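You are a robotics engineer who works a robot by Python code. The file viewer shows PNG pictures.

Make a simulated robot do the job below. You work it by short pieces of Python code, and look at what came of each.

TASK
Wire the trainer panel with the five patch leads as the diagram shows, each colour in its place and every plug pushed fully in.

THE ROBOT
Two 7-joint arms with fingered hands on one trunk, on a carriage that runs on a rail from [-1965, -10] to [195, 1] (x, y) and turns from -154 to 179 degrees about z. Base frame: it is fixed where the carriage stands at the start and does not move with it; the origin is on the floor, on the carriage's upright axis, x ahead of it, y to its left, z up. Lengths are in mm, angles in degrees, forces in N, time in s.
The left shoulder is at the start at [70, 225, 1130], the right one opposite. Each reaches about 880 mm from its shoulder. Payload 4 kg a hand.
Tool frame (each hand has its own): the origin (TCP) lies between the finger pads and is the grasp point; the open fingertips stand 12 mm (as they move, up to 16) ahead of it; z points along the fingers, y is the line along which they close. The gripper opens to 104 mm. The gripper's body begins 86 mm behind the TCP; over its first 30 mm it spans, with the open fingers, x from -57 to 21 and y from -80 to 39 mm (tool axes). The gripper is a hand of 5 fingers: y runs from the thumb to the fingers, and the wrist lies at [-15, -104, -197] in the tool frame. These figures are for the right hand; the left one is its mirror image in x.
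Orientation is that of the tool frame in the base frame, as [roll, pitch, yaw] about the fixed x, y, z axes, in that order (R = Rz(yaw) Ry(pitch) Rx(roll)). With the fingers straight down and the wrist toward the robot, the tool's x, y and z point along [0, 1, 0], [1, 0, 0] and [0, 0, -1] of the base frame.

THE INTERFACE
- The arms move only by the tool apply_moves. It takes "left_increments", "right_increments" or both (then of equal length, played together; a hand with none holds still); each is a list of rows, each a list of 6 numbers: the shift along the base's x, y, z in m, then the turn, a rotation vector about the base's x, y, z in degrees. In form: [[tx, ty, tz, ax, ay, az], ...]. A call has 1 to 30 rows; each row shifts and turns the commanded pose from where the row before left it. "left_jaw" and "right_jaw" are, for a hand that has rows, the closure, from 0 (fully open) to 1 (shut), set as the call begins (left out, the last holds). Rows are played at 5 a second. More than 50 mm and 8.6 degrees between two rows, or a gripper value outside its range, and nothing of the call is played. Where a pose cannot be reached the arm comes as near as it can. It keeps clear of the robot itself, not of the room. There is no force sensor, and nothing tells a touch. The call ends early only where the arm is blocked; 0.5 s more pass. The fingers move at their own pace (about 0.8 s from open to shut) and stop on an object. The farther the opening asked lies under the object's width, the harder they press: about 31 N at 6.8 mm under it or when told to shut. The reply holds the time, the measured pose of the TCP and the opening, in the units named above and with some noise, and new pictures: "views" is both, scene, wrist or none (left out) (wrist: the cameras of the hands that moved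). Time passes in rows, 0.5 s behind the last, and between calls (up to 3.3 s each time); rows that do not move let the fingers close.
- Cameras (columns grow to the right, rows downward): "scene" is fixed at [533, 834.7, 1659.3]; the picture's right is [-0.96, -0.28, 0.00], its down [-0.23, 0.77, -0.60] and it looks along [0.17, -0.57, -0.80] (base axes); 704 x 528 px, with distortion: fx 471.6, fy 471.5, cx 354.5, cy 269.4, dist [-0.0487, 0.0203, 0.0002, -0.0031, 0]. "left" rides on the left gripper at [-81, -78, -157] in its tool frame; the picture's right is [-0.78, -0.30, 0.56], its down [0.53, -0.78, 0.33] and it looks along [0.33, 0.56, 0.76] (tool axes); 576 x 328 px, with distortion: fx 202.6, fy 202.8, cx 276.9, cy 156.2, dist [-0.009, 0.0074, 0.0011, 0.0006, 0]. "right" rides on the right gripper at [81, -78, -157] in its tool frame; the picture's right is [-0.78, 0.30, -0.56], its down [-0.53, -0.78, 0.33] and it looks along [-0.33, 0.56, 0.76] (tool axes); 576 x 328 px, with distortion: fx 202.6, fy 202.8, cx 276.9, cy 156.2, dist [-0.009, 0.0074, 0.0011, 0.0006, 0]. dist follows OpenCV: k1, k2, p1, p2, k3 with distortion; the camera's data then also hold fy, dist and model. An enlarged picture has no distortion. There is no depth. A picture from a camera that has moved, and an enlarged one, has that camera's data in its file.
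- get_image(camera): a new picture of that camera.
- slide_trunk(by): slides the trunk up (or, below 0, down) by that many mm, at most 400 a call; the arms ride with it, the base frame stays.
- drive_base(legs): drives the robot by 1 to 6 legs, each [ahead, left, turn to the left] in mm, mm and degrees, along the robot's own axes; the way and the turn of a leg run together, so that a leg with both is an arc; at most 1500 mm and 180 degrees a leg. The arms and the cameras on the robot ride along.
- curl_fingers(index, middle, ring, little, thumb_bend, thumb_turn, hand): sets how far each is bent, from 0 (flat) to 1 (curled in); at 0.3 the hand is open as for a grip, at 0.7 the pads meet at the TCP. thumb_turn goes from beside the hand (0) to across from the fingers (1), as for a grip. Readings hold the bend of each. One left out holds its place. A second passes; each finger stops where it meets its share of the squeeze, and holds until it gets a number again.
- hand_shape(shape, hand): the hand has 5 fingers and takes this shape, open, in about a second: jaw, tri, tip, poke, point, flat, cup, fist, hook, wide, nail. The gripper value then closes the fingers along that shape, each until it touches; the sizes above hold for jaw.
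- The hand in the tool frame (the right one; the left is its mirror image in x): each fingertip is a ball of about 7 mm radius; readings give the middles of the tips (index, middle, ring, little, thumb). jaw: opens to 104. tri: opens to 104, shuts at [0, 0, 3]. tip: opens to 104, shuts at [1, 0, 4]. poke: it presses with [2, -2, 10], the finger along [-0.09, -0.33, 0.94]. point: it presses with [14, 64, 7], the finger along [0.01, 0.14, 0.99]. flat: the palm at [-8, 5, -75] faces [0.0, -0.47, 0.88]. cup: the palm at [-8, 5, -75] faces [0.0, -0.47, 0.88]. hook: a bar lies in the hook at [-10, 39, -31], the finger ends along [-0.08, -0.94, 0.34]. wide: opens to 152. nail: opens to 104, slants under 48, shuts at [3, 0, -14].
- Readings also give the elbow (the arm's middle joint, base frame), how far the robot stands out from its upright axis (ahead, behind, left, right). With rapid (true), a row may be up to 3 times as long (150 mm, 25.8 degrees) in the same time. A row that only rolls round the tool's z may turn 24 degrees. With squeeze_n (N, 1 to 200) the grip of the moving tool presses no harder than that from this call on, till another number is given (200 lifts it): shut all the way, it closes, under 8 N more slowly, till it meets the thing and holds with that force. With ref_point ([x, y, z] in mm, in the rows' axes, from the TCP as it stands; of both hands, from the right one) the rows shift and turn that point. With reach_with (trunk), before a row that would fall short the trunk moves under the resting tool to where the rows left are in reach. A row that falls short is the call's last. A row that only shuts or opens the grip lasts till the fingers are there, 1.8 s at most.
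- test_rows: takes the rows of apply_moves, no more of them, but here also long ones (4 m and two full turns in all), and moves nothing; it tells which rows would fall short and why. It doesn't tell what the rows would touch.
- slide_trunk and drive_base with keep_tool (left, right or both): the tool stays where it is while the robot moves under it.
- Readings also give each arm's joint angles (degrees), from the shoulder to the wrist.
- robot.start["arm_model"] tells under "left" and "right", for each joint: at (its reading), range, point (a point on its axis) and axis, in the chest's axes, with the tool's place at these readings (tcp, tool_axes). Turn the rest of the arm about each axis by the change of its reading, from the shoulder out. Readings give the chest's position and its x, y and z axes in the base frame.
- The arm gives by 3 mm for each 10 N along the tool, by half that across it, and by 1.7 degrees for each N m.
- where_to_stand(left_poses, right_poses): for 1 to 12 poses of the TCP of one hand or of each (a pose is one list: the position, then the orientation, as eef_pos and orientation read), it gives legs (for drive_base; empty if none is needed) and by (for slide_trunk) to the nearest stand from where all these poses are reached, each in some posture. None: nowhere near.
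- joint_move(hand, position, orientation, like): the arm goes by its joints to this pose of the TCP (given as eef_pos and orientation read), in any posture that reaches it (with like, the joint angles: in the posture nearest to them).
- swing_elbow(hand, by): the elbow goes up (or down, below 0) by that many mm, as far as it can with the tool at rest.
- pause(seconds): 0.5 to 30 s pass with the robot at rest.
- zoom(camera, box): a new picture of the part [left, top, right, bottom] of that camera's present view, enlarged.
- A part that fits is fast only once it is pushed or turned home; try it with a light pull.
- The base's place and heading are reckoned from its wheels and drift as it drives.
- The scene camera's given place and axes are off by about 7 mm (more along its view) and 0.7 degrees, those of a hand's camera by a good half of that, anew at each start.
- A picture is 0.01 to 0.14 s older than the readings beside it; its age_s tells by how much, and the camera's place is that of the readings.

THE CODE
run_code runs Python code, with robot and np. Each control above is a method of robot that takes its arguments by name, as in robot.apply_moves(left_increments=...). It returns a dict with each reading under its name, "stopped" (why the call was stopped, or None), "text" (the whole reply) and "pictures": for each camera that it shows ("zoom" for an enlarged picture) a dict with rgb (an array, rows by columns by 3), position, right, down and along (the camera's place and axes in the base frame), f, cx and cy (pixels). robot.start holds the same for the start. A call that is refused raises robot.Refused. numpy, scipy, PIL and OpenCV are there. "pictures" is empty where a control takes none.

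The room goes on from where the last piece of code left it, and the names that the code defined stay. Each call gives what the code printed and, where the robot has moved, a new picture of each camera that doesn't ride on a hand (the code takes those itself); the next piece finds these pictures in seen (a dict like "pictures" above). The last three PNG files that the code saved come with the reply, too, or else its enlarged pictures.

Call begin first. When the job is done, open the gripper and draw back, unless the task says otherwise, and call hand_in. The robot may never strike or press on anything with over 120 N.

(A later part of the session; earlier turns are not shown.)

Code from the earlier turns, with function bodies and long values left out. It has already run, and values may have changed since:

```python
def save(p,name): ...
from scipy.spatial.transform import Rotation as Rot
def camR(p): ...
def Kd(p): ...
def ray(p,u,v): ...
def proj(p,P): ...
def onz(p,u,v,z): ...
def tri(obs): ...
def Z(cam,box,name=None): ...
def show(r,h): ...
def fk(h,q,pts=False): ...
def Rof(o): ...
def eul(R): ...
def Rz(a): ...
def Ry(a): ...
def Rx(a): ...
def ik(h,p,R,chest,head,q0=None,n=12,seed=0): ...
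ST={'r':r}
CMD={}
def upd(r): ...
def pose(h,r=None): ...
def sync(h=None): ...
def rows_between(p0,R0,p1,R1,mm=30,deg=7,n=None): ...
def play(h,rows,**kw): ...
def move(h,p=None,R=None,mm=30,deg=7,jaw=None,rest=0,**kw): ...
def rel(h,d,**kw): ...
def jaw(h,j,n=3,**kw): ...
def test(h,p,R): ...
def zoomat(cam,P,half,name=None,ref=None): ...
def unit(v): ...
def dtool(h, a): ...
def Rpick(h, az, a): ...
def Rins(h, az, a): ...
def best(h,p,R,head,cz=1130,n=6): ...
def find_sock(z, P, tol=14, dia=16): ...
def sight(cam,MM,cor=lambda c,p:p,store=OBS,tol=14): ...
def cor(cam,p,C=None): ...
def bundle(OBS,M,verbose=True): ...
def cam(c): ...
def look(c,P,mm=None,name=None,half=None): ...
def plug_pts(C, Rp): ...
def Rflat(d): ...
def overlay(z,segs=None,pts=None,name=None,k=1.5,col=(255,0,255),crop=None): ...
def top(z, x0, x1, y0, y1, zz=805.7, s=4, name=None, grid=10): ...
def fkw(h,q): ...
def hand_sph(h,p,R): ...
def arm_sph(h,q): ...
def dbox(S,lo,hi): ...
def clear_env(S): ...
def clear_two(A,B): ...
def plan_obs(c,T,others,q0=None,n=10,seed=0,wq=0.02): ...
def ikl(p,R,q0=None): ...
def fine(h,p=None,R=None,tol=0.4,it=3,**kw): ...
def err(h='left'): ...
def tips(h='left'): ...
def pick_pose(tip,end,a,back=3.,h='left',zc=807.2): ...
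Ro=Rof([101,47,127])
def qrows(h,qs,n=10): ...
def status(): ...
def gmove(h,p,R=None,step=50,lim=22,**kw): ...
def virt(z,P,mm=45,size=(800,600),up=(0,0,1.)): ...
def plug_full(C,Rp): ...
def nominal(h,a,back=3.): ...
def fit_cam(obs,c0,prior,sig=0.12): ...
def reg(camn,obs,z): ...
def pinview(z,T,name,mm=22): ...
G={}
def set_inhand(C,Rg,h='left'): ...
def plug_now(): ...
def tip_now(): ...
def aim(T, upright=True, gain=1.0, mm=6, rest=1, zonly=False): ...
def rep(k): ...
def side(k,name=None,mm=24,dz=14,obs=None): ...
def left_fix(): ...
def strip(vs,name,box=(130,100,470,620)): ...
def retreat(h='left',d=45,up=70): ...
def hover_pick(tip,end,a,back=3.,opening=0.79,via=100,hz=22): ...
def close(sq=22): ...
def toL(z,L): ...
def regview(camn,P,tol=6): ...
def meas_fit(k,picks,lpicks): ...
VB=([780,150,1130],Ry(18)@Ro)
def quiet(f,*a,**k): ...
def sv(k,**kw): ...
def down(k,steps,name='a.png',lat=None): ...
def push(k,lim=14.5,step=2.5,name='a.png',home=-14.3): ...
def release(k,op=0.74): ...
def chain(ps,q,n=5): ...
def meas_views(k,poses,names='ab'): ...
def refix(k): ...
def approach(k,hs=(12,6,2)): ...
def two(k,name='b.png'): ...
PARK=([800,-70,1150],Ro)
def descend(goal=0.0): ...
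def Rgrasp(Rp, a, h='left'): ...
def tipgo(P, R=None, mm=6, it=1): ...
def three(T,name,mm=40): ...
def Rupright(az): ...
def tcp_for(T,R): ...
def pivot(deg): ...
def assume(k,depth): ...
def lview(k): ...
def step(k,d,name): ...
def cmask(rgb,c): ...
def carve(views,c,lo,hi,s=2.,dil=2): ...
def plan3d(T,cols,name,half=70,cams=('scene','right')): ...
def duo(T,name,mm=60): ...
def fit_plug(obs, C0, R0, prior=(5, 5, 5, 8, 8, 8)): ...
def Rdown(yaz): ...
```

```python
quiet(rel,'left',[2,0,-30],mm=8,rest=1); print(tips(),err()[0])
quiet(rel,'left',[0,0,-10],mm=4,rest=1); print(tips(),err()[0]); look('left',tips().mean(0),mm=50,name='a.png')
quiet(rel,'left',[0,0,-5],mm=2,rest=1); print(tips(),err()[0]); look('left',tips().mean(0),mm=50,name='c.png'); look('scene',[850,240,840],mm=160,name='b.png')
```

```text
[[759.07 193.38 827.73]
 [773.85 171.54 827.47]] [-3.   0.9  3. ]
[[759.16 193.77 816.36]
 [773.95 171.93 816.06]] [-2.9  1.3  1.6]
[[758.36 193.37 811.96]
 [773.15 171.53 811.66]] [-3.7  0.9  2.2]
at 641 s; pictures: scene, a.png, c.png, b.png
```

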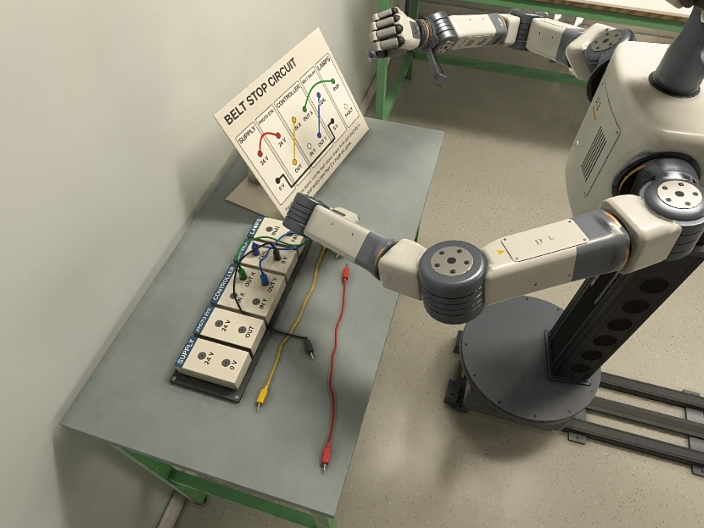

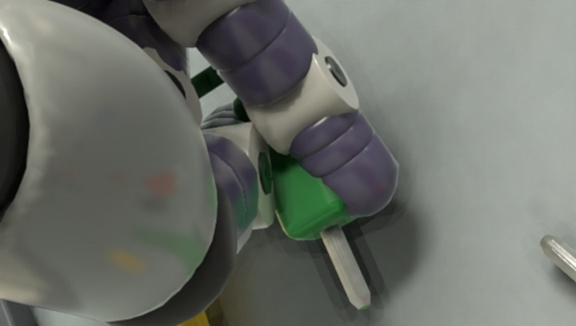

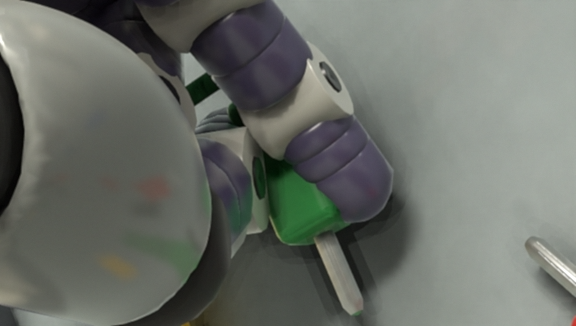

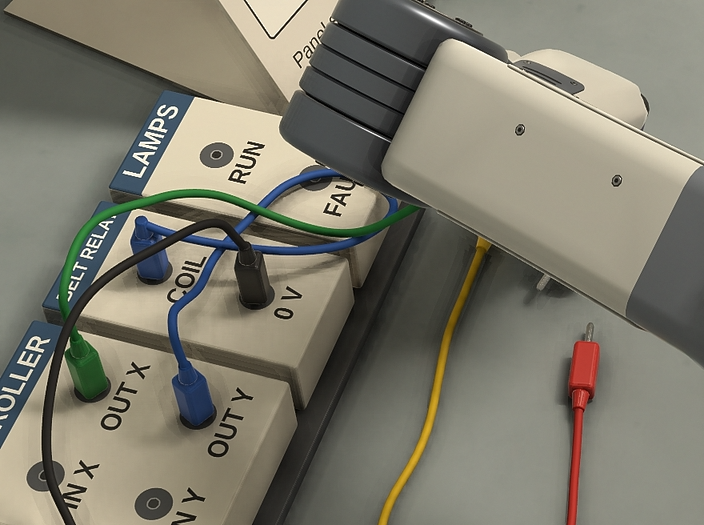

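```python
quiet(rel,'left',[0,0,-2.5],mm=2,rest=1); print(tips(),err()[0])
jaw('left',1.0,n=2,squeeze_n=4)
for j in (0.92,0.85,0.75):
    r=jaw('left',j,n=2); print(r['left_width'],np.array(r['left_fingertips'])[[0,4]].ravel())
look('left',tips().mean(0),mm=60,name='a.png')
quiet(rel,'left',[0,0,30],mm=6,rest=1); print(np.array(ST['r']['left_fingertips'])[[0,4]].ravel()); look('left',[765,180,806],mm=70,name='b.png')
```

```text
[[758.36 193.47 809.76]
 [773.15 171.63 809.46]] [-3.7  1.   2.5]
12.1 [ -0.7  10.8   2.8  -2.1 -11.3   2.8]
15.9 [ -1.5  12.4   3.   -1.6 -11.4   2.3]
28.9 [  0.1  18.8   3.3  -0.1 -21.9   3.3]
[  0.5  20.2   4.7  -0.1 -21.9   3.3]
at 648 s; pictures: scene, a.png, b.png
```

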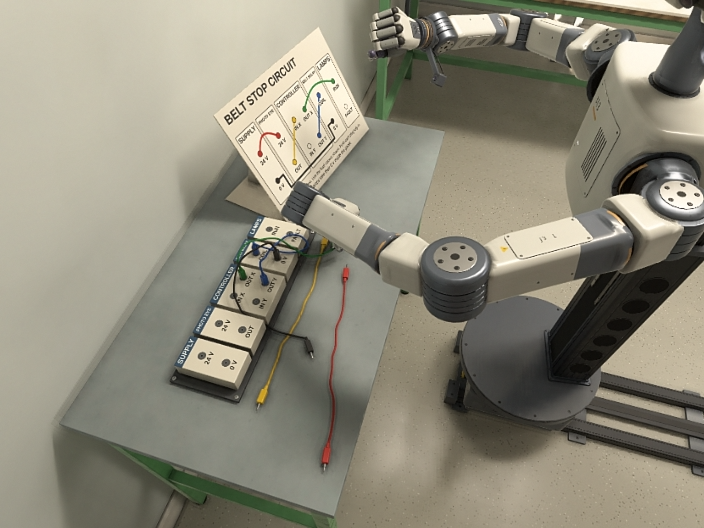

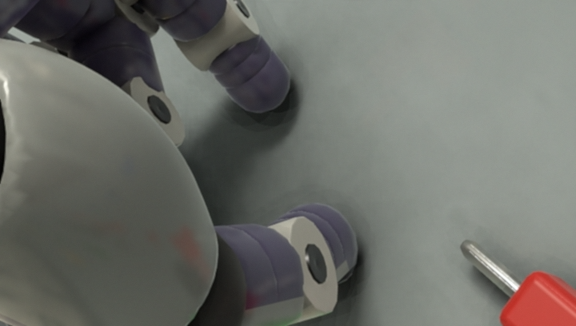

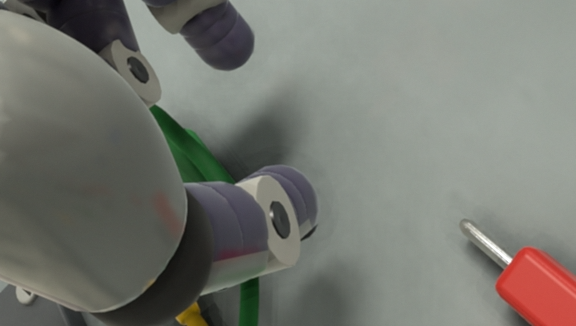

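```python
quiet(rel,'left',[0,0,90],mm=20)
quiet(gmove,'left',[700,420,1040],Rins('left',-40,0.01),mm=35); quiet(gmove,'left',[640,600,1060],Rins('left',-70,0.01),mm=35,rest=1)
z=look('scene',[790,180,806],mm=90); top(z,700,870,80,290,name='a.png'); look('scene',[850,300,840],mm=200,name='b.png')
```

```text
at 662 s; pictures: scene, a.png, b.png
```

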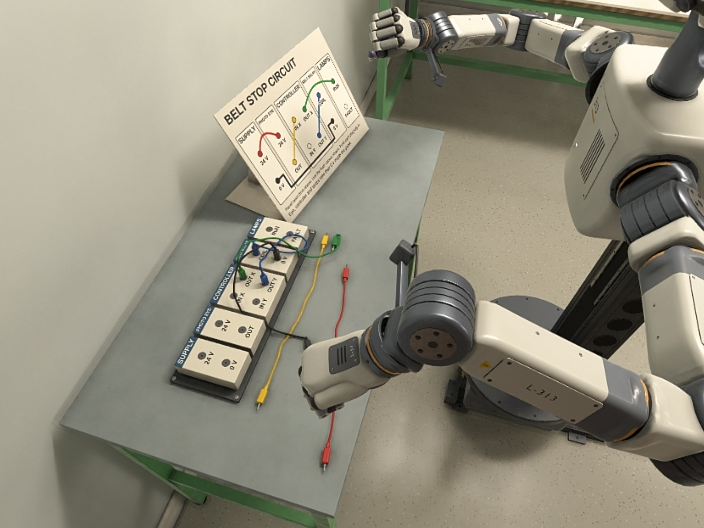

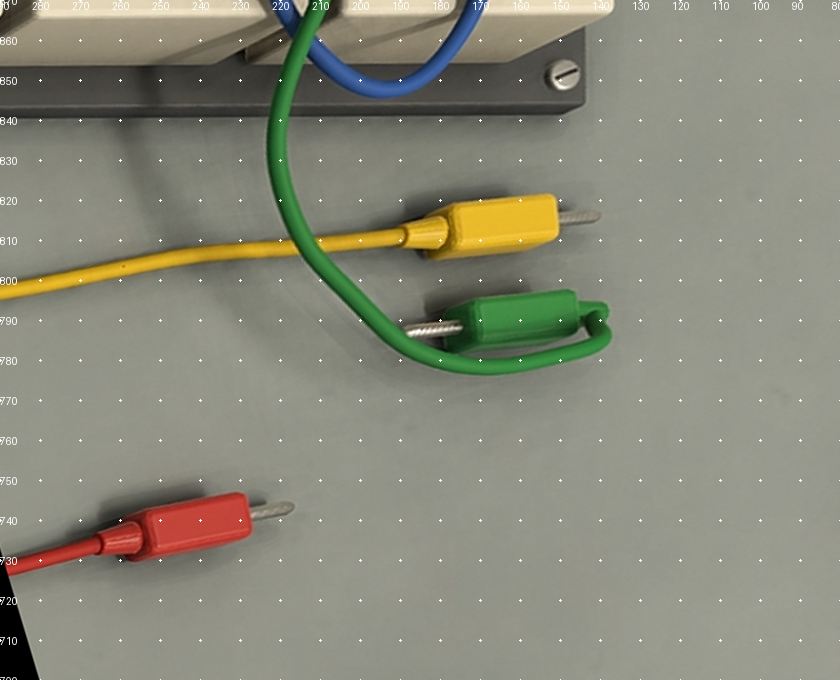

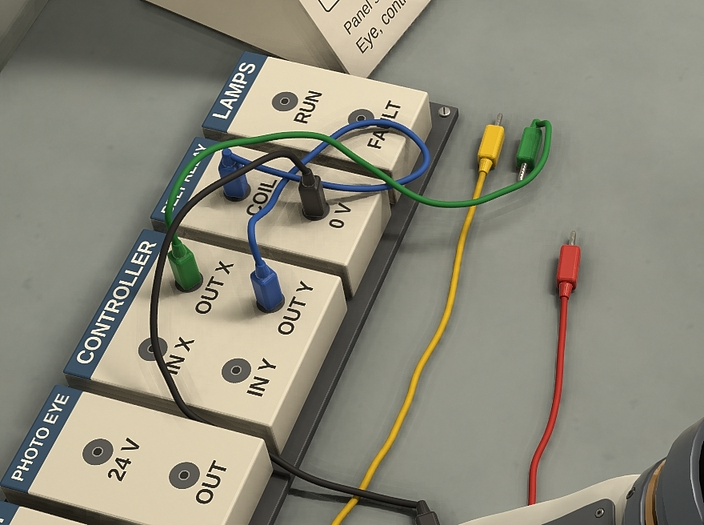

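```python
c=cam('right'); print(c['position'],c['along'],proj(c,np.array([790,160,806.])))
look('right',[790,170,806],mm=70,name='a.png')
```

```text
[ 651.49 -152.09 1056.82] [0.65 0.56 0.52] [-592.38   17.27]
at 662 s; pictures: a.png
```

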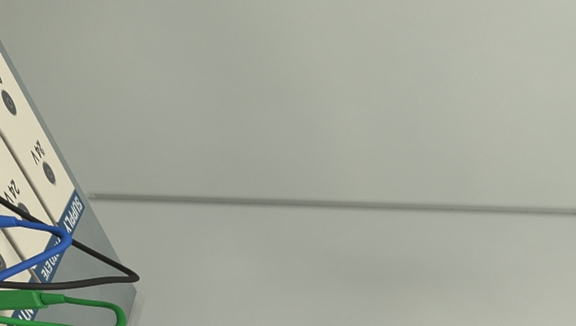

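```python
tip=np.array([787,189.]); end=np.array([792,138.])
pp,Rp=pick_pose(tip,end,40,3.)
print(test('left',pp+[0,0,90],Rp)[:60], ikl(pp,Rp))
zs=look('scene',[800,180,806],mm=90)
quiet(gmove,'left',[720,330,1020],Rpick('left',60,55),mm=35); quiet(gmove,'left',pp+[0,0,80],Rp,mm=30,rest=2); print(status())
zl=look('left',[790,175,806],mm=90,name='a.png')
P=carve([zs,zl],'green',[750,120,800],[860,260,870],s=1.5,dil=0)
for y in range(130,250,8):
    q=P[(abs(P[:,1]-y)<0.8)]
    if len(q): print(y,[ (int(x),int(q[abs(q[:,0]-x)<2][:,2].mean())) for x in sorted(set((q[:,0]//4*4+2))) if (abs(q[:,0]-x)<2).any()])
```

```text
every row is in reach
left fingertips at the last pose, as n [  78.    2. -106.   72.   32. -101.   57.]
{'L': np.float64(103.0), 'R': np.float64(210.0), 'LR': np.float64(82.0)}
146 [(782, 809), (786, 810), (790, 806), (794, 802)]
154 [(778, 816), (782, 813), (786, 811), (790, 807), (794, 804)]
162 [(774, 824), (778, 816), (782, 815), (786, 809), (790, 806), (794, 803), (798, 801)]
170 [(774, 824), (778, 820), (782, 810), (786, 806), (790, 806), (794, 803)]
178 [(770, 837), (774, 828), (778, 841), (782, 811), (786, 806), (790, 806)]
186 [(770, 832), (774, 824), (778, 826), (782, 830), (786, 812), (790, 800)]
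194 [(770, 830), (774, 828), (778, 828), (782, 826), (786, 813), (790, 801)]
202 [(774, 829)]
210 [(778, 828), (782, 829)]
218 [(786, 828), (790, 829)]
226 [(794, 828), (798, 828)]
234 [(802, 830), (806, 830), (810, 830)]
242 [(818, 833), (822, 834), (826, 836), (830, 838), (834, 839), (838, 842), (842, 845), (846, 848), (850, 850), (854, 852), (858, 854)]
at 674 s; pictures: scene, a.png
```

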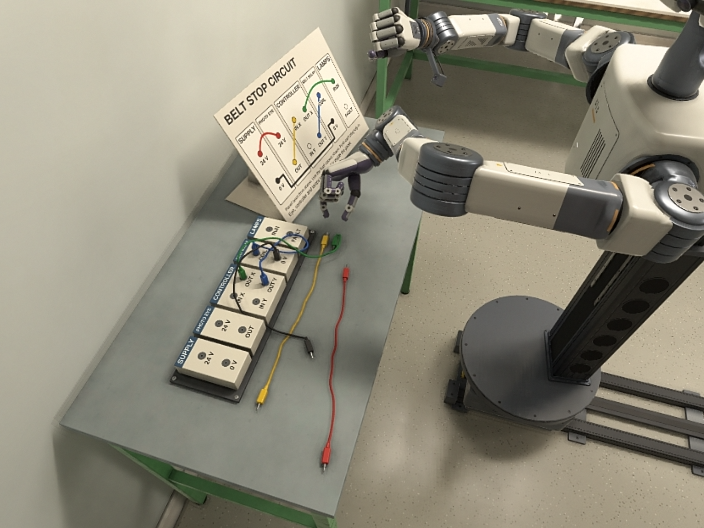

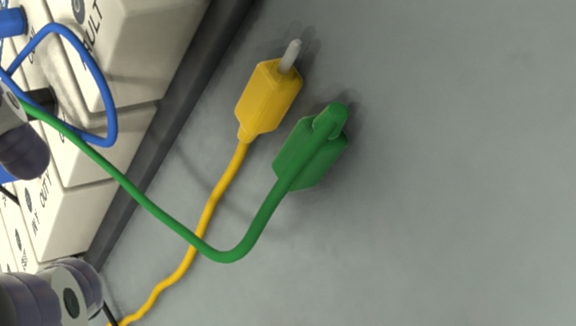

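```python
r=jaw('left',0.82,n=3); print(r['left_width'],np.array(r['left_fingertips'])[[0,4]].ravel())
p,R=pose('left'); z=look('scene',p,mm=90)
segs=[[p+R@np.array([0,y,0.]),p+R@np.array([0,y,-90.])] for y in (0,20,30,40,50,60)]+[[p+R@np.array([0,0,zz]),p+R@np.array([0,60,zz])] for zz in (0,-20,-40,-60)]
overlay(z,np.array(segs),tips(),'a.png')
z=look('scene',[760,520,806],mm=170); top(z,630,880,390,700,s=3,name='b.png',grid=20)
```

```text
17.3 [  0.3  16.8   4.1  -0.2 -17.    3.5]
at 675 s; pictures: scene, a.png, b.png
```

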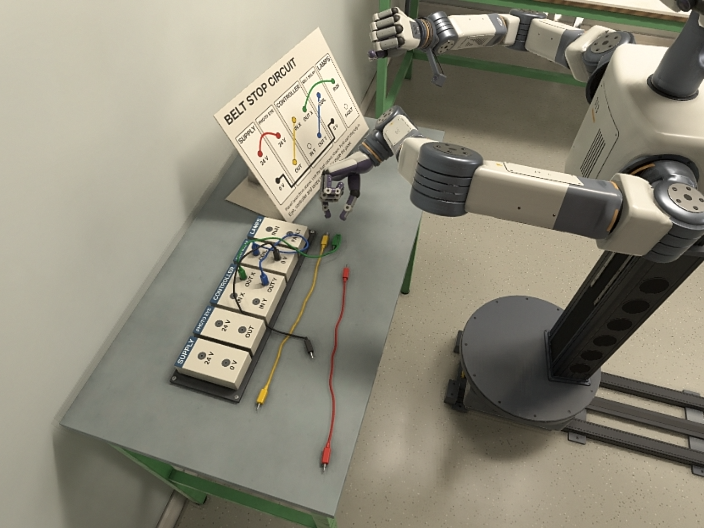

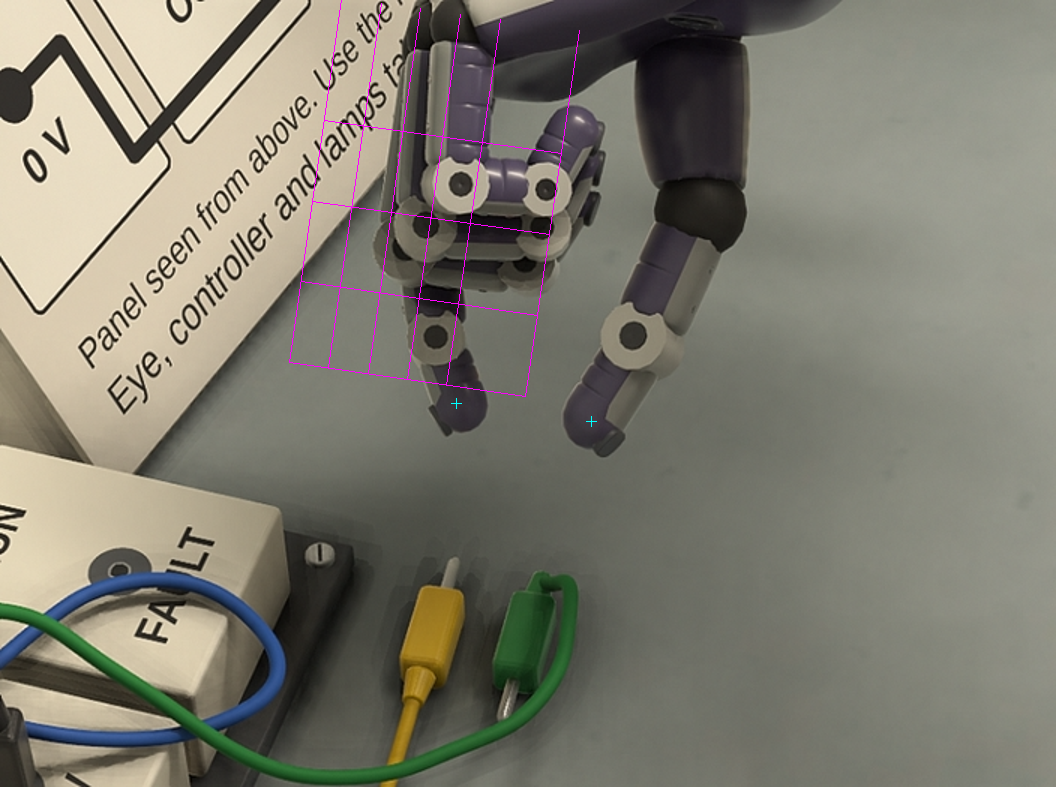

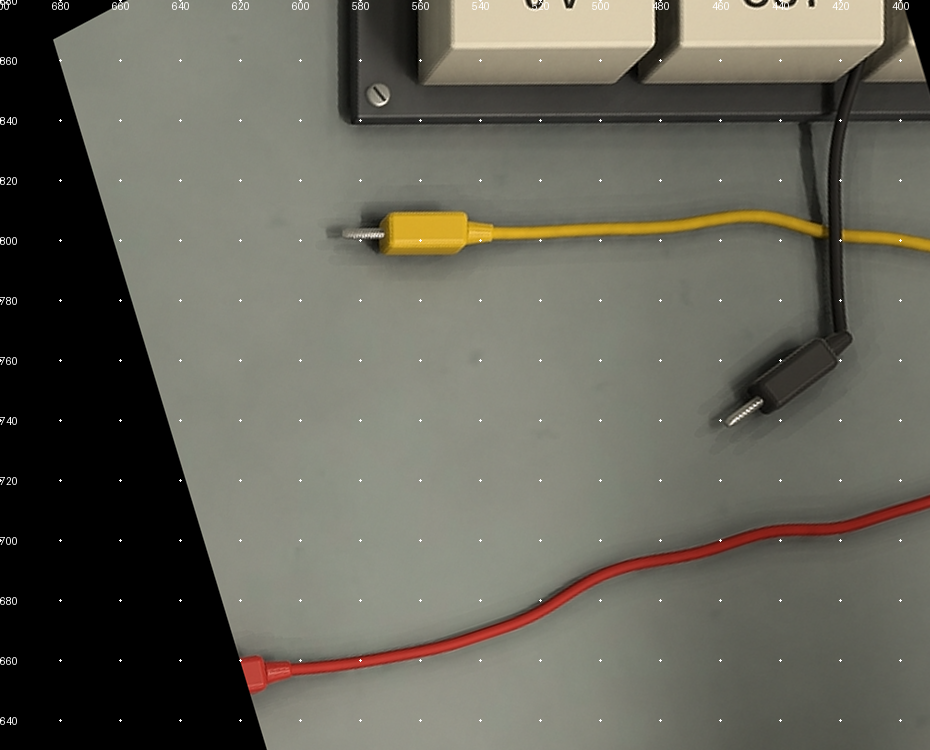

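```python
quiet(rel,'left',[-10,0,70],mm=25)
quiet(gmove,'left',[790,540,960],mm=35,step=100)
hover_pick([802.25,586],[802.25,535.75],40,back=3.,opening=0.80)
```

```text
off target left [-2.85  1.66  2.1 ] 0.3 | clock: 682.1
  off target left [-3.95  0.26  2.7 ] 0.2 | clock: 683.7
  off target left [-3.5   0.72  2.9 ] 0.3 | clock: 684.8
meas-target [ 0.45  0.46 24.9 ] [ 0.   -0.26  0.09] [92.7, 48.1, -121.4, 81.7, 27.2, -58.7, 44.0] 22.1 {'L': np.float64(52.0), 'R': np.float64(215.0), 'LR': np.float64(449.0)}
at 685 s; pictures: scene, a.png, b.png
```

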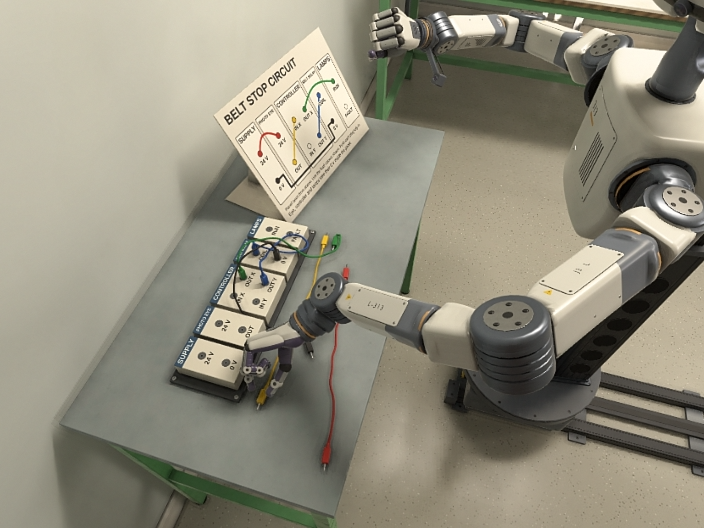

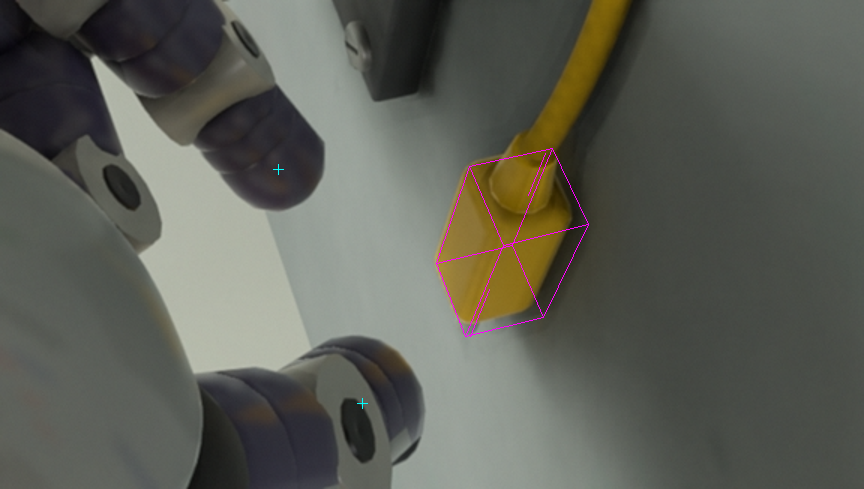

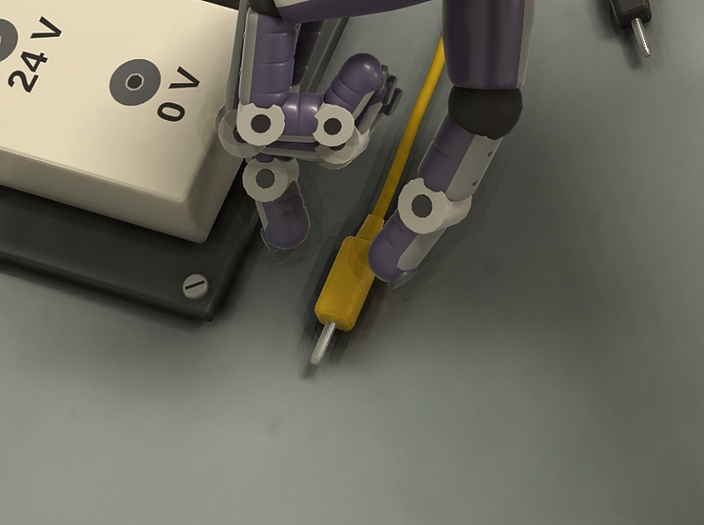

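```python
def ft(): return np.array(ST['r']['left_fingertips'])[[0,4]].ravel()
def sink(n=4,b=2.2,lim=2.3,st=1.2):
    for i in range(n):
        e=err()[0][2]-b
        if e>lim: break
        quiet(rel,'left',[0,0,-st],mm=2,rest=1); print(' tips z',tips()[:,2],'err z',err()[0][2].round(1),'w',ST['r']['left_width'])
descend()
r=jaw('left',0.885,n=3); print(r['left_width'],ft(),tips()[:,2],err()[0]); sink()
close(12); print(tips(),err()[0]); z=look('left',tips().mean(0),mm=40,name='a.png')
```

```text
-1.1 meas-target [-0.05  0.86  1.1 ] excess -0.9 tips z [808.65 808.73]
-2.6 meas-target [-0.25  0.76  0.6 ] excess 0.1 tips z [808.15 808.23]
-4.1 meas-target [ 0.85 -1.04  0.9 ] excess 1.9 tips z [808.49 809.15]
-5.6 meas-target [ 0.85 -0.94  0.8 ] excess 3.3 tips z [808.41 808.23]
eased [ 1.25 -1.24  0.9 ] [808.9  809.47]
15.5 [ -1.5  10.5   3.3   0.3 -12.8   2.5] [807.19 808.95] [-2.91 -0.39  4.3 ]
 tips z [807.19 808.95] err z 5.5 w 15.6
width 11.3 10.5 [ -1.    9.9   4.6  -0.2 -12.    2.9]
[[813.46 555.04 807.4 ]
 [791.53 554.34 808.83]] [-2.51 -0.39  6.1 ]
at 695 s; pictures: scene, a.png
```

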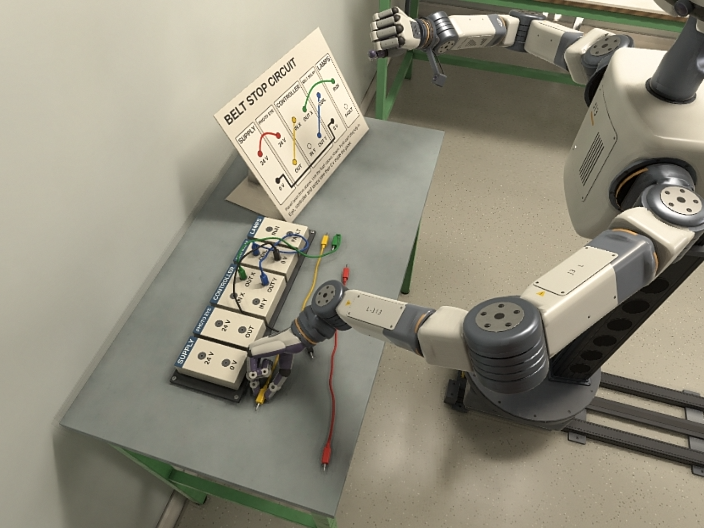

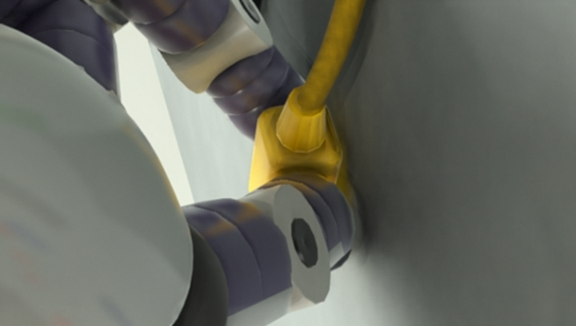

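```python
quiet(rel,'left',[0,0,20],mm=5); quiet(rel,'left',[-5,15,35],mm=10,rest=1); print(ST['r']['left_width'],ft())
look('left',tips().mean(0),mm=70,name='a.png'); look('scene',[800,400,820],mm=280,name='b.png')
```

```text
9.1 [ -1.    9.9   4.6   0.  -12.8   2.7]
at 697 s; pictures: scene, a.png, b.png
```

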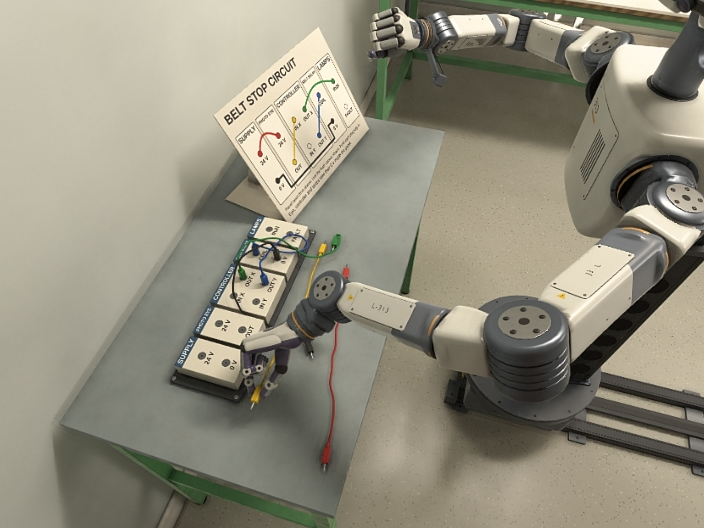

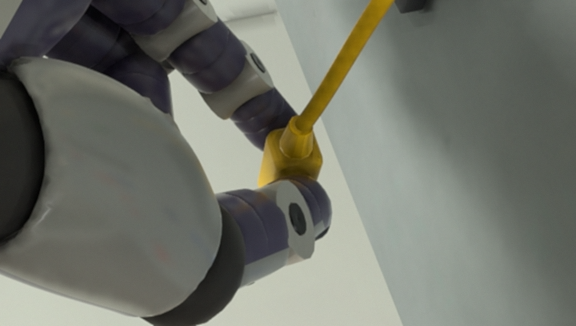

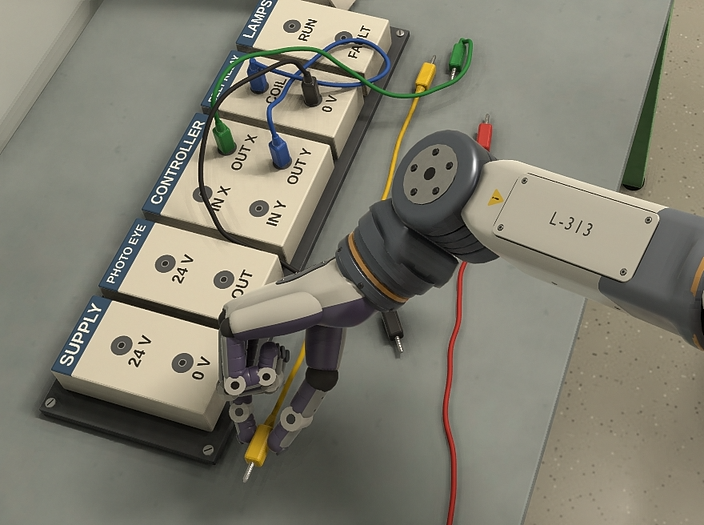

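```python
g=tips().mean(0); R1=Rot.from_euler('x',-30,degrees=True).as_matrix()@CMD['left'][1]
quiet(rel,'left',[-5,60,0],mm=12)
quiet(gmove,'left',CMD['left'][0]+[0,10,5],R1,mm=12,deg=5,rest=1); print(ST['r']['left_width'],ft())
look('left',tips().mean(0),mm=70,name='a.png'); look('scene',[800,400,820],mm=280,name='b.png')
```

```text
9.1 [ -1.    9.9   4.6   0.  -12.8   2.7]
at 701 s; pictures: scene, a.png, b.png
```

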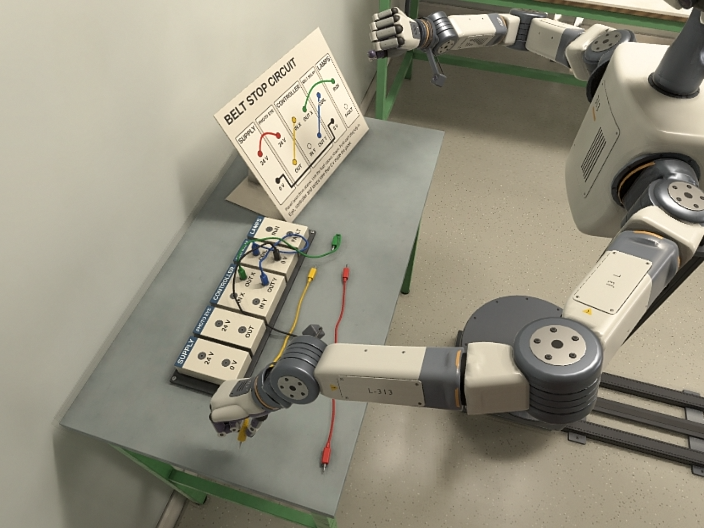

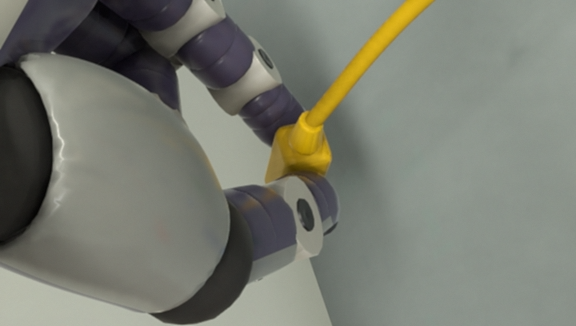

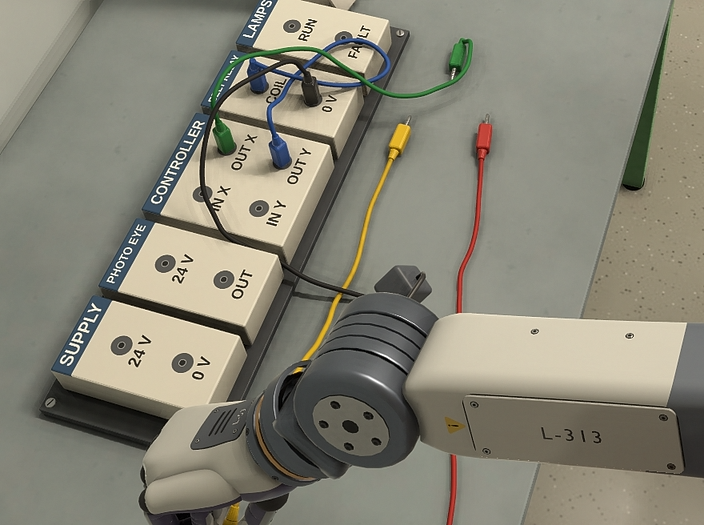

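```python
R2=Rot.from_euler('z',15,degrees=True).as_matrix()@CMD['left'][1]
print(test('left',np.array([725,835,890.]),R2)[:200])
quiet(gmove,'left',[770,740,880],R2,mm=15,rest=1); look('scene',[780,480,820],mm=220,name='a.png')
quiet(gmove,'left',[745,795,885],R2,mm=10,rest=1); look('scene',[780,480,820],mm=220,name='b.png'); print(ST['r']['left_width'],ft())
```

```text
left hand would fall short: row 10 (row 10: the arm is stretched; short by 9.0 mm and 1.0 degrees; no clear posture reaches the last pose from here; it does with the tool turned by [26.0, -14.0, -7.0]
9.5 [ -1.    9.9   4.6   0.1 -13.2   2.1]
at 707 s; pictures: scene, a.png, b.png
```

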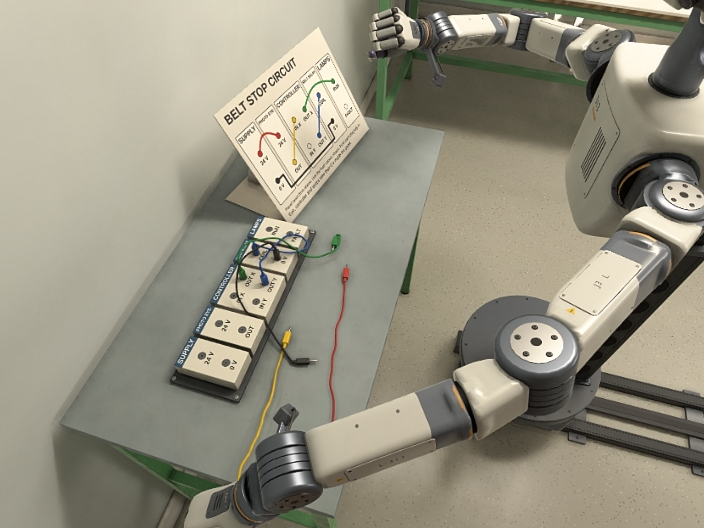

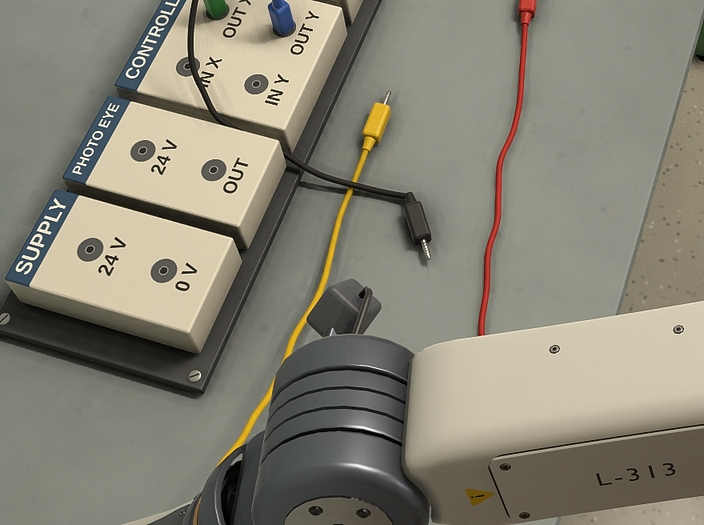

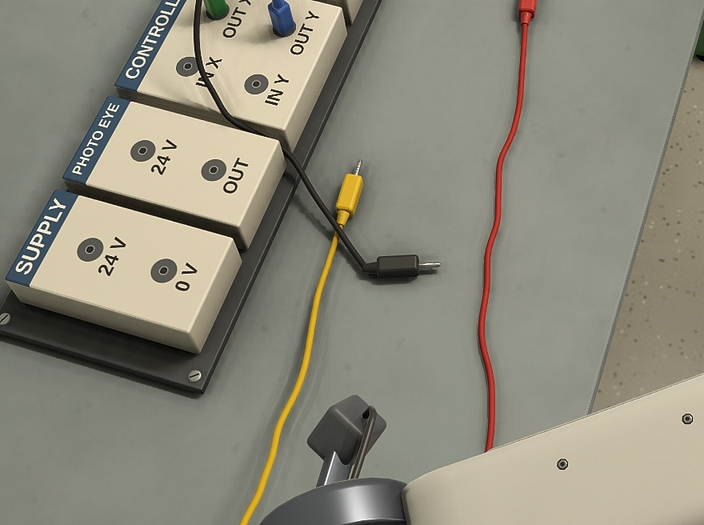

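```python
R3=Rins('left',60,40); R3=Rot.from_euler('z',15,degrees=True).as_matrix()@Rpick('left',90,40); R3=R2
quiet(gmove,'left',[745,790,1000],R3,mm=15,rest=1); look('scene',[780,500,820],mm=220,name='a.png')
quiet(gmove,'left',[745,790,1060],R3,mm=12,rest=1); look('scene',[780,500,820],mm=220,name='b.png'); print(ST['r']['left_width'],ft(),ST['r']['left_joint angles'])
```

```text
8.6 [ -1.    9.9   4.6   0.2 -13.    2.7] [107.6, 51.2, -104.3, 24.9, 91.8, -58.4, -26.1]
at 713 s; pictures: scene, a.png, b.png
```

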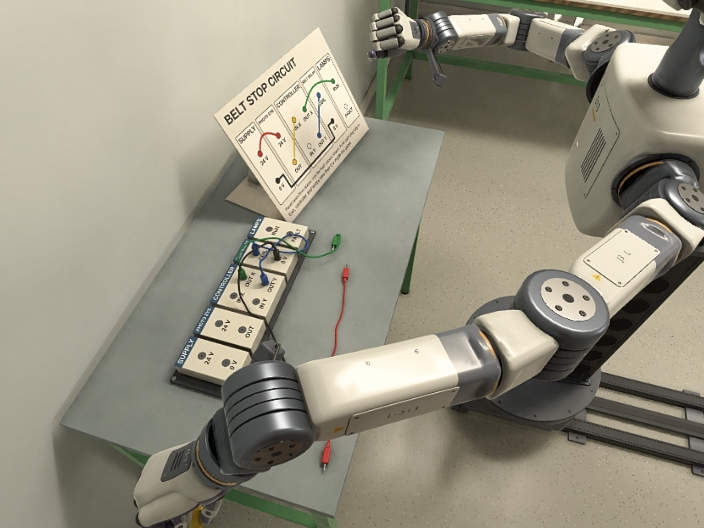

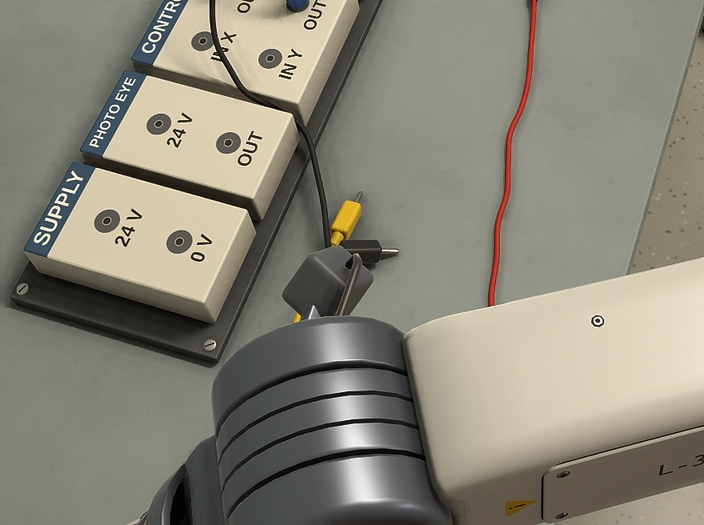

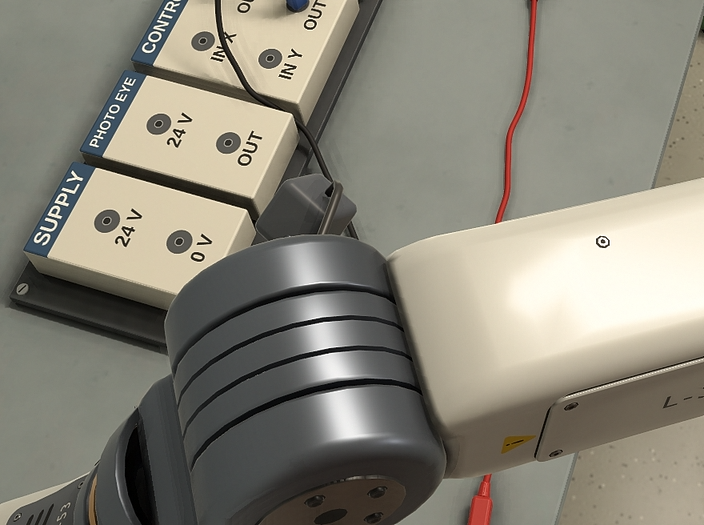

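```python
quiet(gmove,'right',[790,80,1130],Ro,mm=30); quiet(gmove,'right',*VB,mm=30,rest=1); print(status(),cam('right')['position'])
look('right',[790,520,820],mm=170,name='a.png'); look('right',[915,380,860],mm=90,name='b.png')
```

```text
{'L': np.float64(343.0), 'R': np.float64(63.0), 'LR': np.float64(337.0)} [ 611.34   68.81 1089.68]
at 719 s; pictures: scene, a.png, b.png
```

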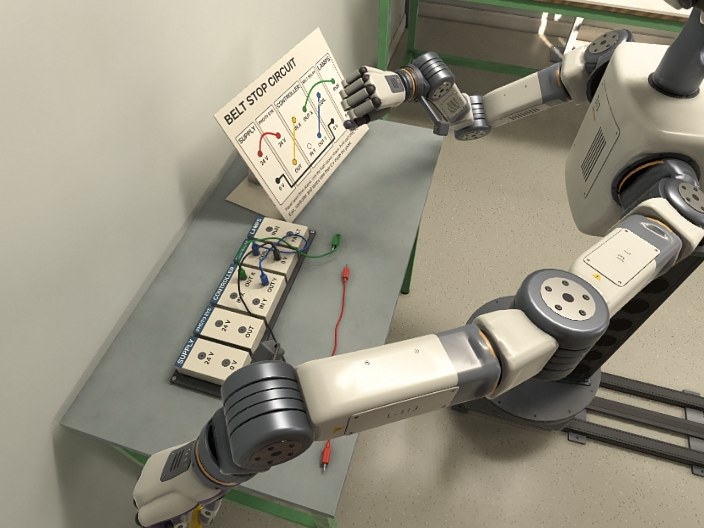

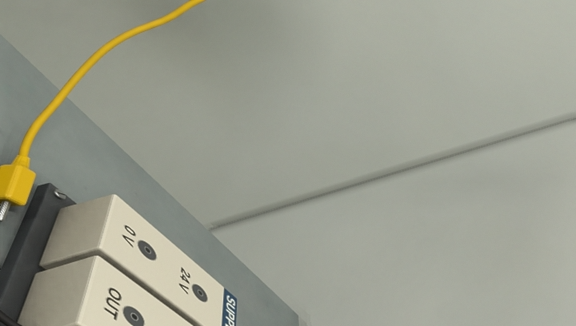

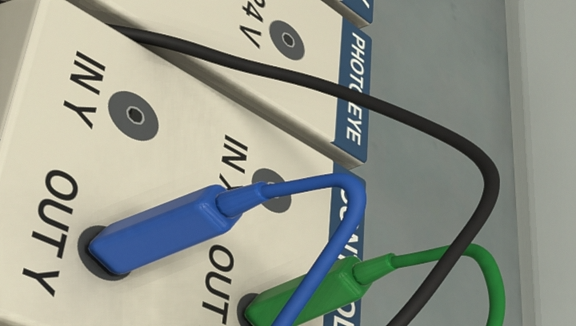

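```python
vs=[look('scene',[900,380,860],mm=130),look('right',[900,380,860],mm=170)]
save(vs[0],'a.png'); save(vs[1],'b.png'); save(cam('left'),'c.png')
P=carve(vs,'black',[850,280,845],[960,440,940],s=2,dil=0)
for y in range(284,440,8):
    q=P[(abs(P[:,1]-y)<1.1)]
    if len(q): print(y,[ (int(x),int(q[abs(q[:,0]-x)<3][:,2].mean())) for x in sorted(set((q[:,0]//6*6+3))) if (abs(q[:,0]-x)<3).any()])
```

```text
284 [(867, 883), (891, 905), (897, 902)]
292 [(867, 887), (873, 885), (879, 883), (891, 914), (897, 907), (903, 901), (909, 863)]
300 [(873, 879), (891, 920), (897, 913), (903, 908), (909, 900), (921, 874)]
308 [(849, 939), (855, 939), (873, 939), (879, 937), (885, 933), (891, 927), (897, 920), (903, 913), (909, 906), (915, 899), (921, 891)]
316 [(855, 934), (885, 935), (891, 930), (897, 926), (903, 918), (909, 912), (915, 905), (921, 898), (927, 889), (933, 882), (939, 872), (945, 858)]
324 [(849, 926), (855, 927), (897, 929), (903, 923), (909, 918), (915, 910), (921, 901), (927, 895), (933, 886), (945, 869), (951, 859)]
332 [(891, 925), (909, 921), (915, 899), (921, 910), (945, 878), (951, 873)]
340 [(915, 917), (939, 892), (945, 887)]
348 [(915, 916), (933, 905), (939, 901)]
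356 [(849, 895), (915, 913), (927, 911)]
364 [(915, 906), (933, 907)]
372 [(867, 885), (897, 897), (915, 900), (933, 903)]
380 [(897, 891), (915, 893)]
388 [(915, 885)]
396 [(909, 878)]
404 [(867, 853), (903, 868), (909, 869), (921, 873)]
412 [(891, 854)]
428 [(951, 861), (957, 861)]
at 719 s; pictures: a.png, b.png, c.png
```

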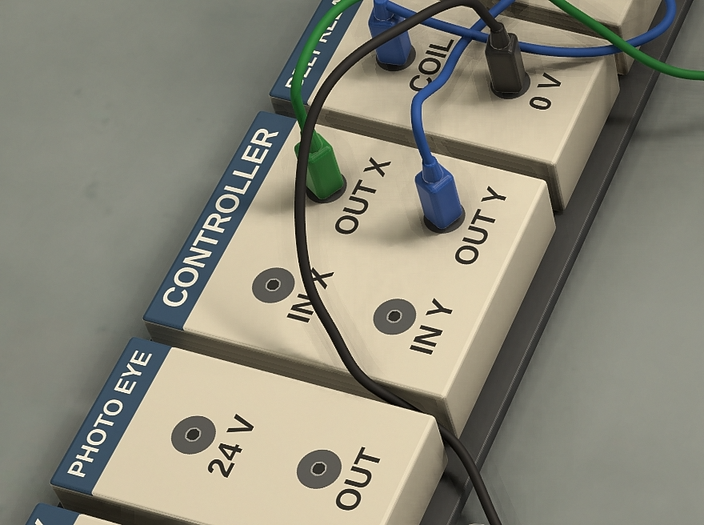

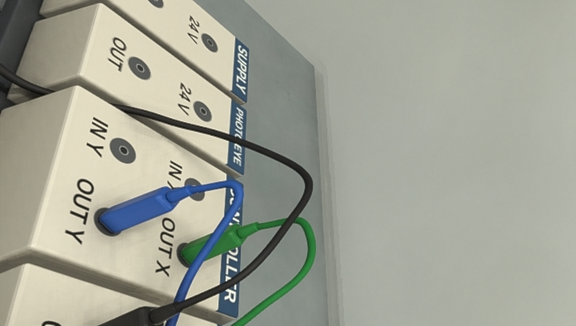

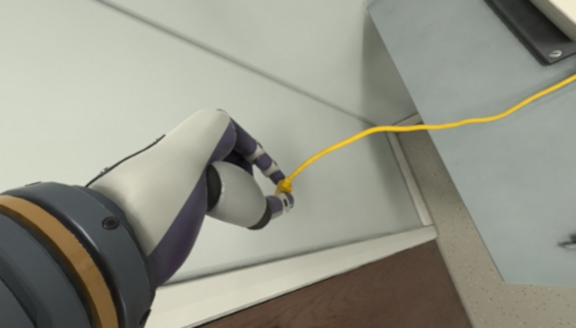

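```python
k='INX'; G['a']=40; set_inhand(*nominal('left',40,3.))
RB=Rins('left',-25,40)
Rm=Rins('left',-65,40)
print(test('left',np.array([720,660,1130.]),Rm)[:100])
quiet(gmove,'left',[720,660,1130],Rm,mm=15,deg=4,rest=2); print(ST['r']['left_width'],ft(),ST['r']['left_joint angles'],status())
look('scene',[780,560,900],mm=260,name='a.png'); save(cam('right'),'b.png'); save(cam('left'),'c.png')
```

```text
every row is in reach
left fingertips at the last pose, as now bent (base frame): [[728.0, 663.0, 11
8.7 [ -1.    9.9   4.6  -0.6 -13.    3.4] [108.7, 68.7, -89.0, 44.7, 120.2, -71.7, 5.9] {'L': np.float64(403.0), 'R': np.float64(63.0), 'LR': np.float64(362.0)}
at 726 s; pictures: scene, a.png, b.png, c.png
```

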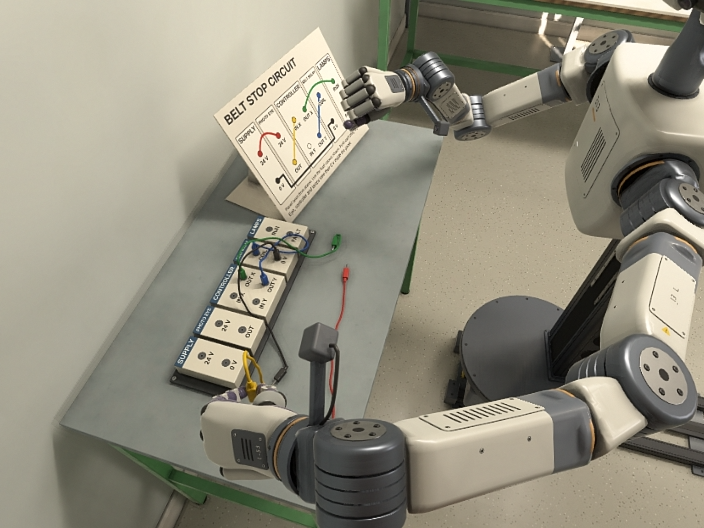

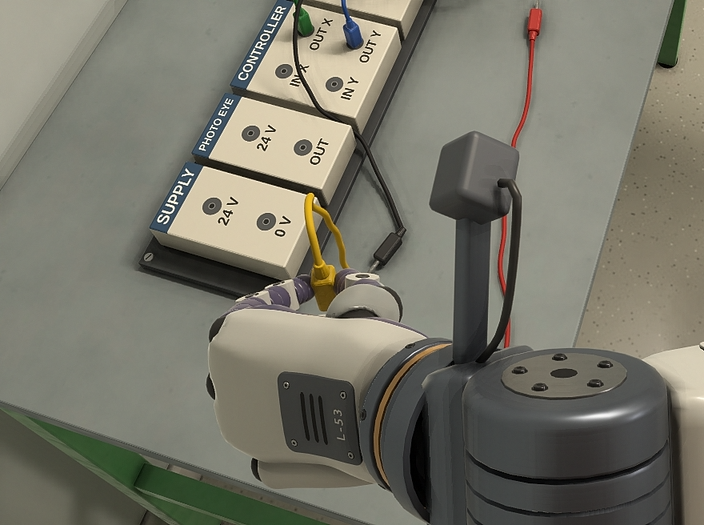

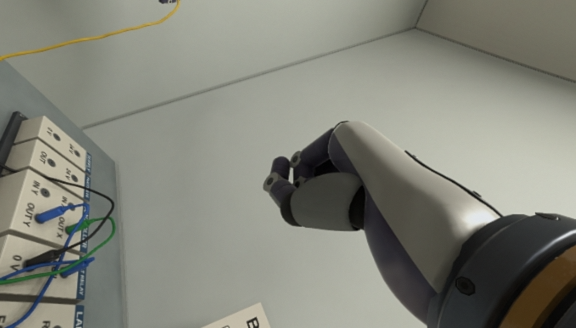

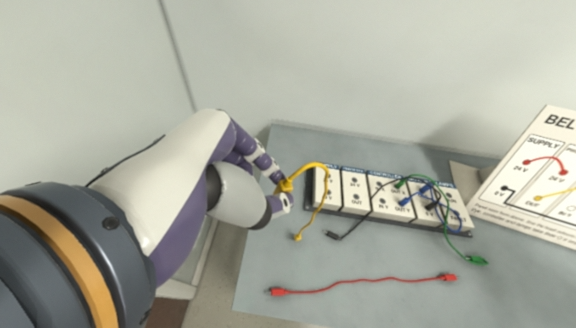

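```python
L=cam('left'); print(onz(cor('left',L),297,239,806)); look('left',onz(cor('left',L),297,239,806),mm=80,name='a.png')
quiet(gmove,'left',[705,640,1125],Rm,mm=10,rest=1)
quiet(gmove,'left',[710,590,1075],Rm,mm=10,rest=1); look('left',[760,560,820],mm=150,name='b.png')
quiet(gmove,'left',[730,520,1030],Rins('left',-50,40),mm=12,deg=4,rest=1); look('left',[760,560,820],mm=150,name='c.png'); print(status())
```

```text
[755.94 591.41 806.  ]
{'L': np.float64(316.0), 'R': np.float64(62.0), 'LR': np.float64(320.0)}
at 733 s; pictures: scene, a.png, b.png, c.png
```

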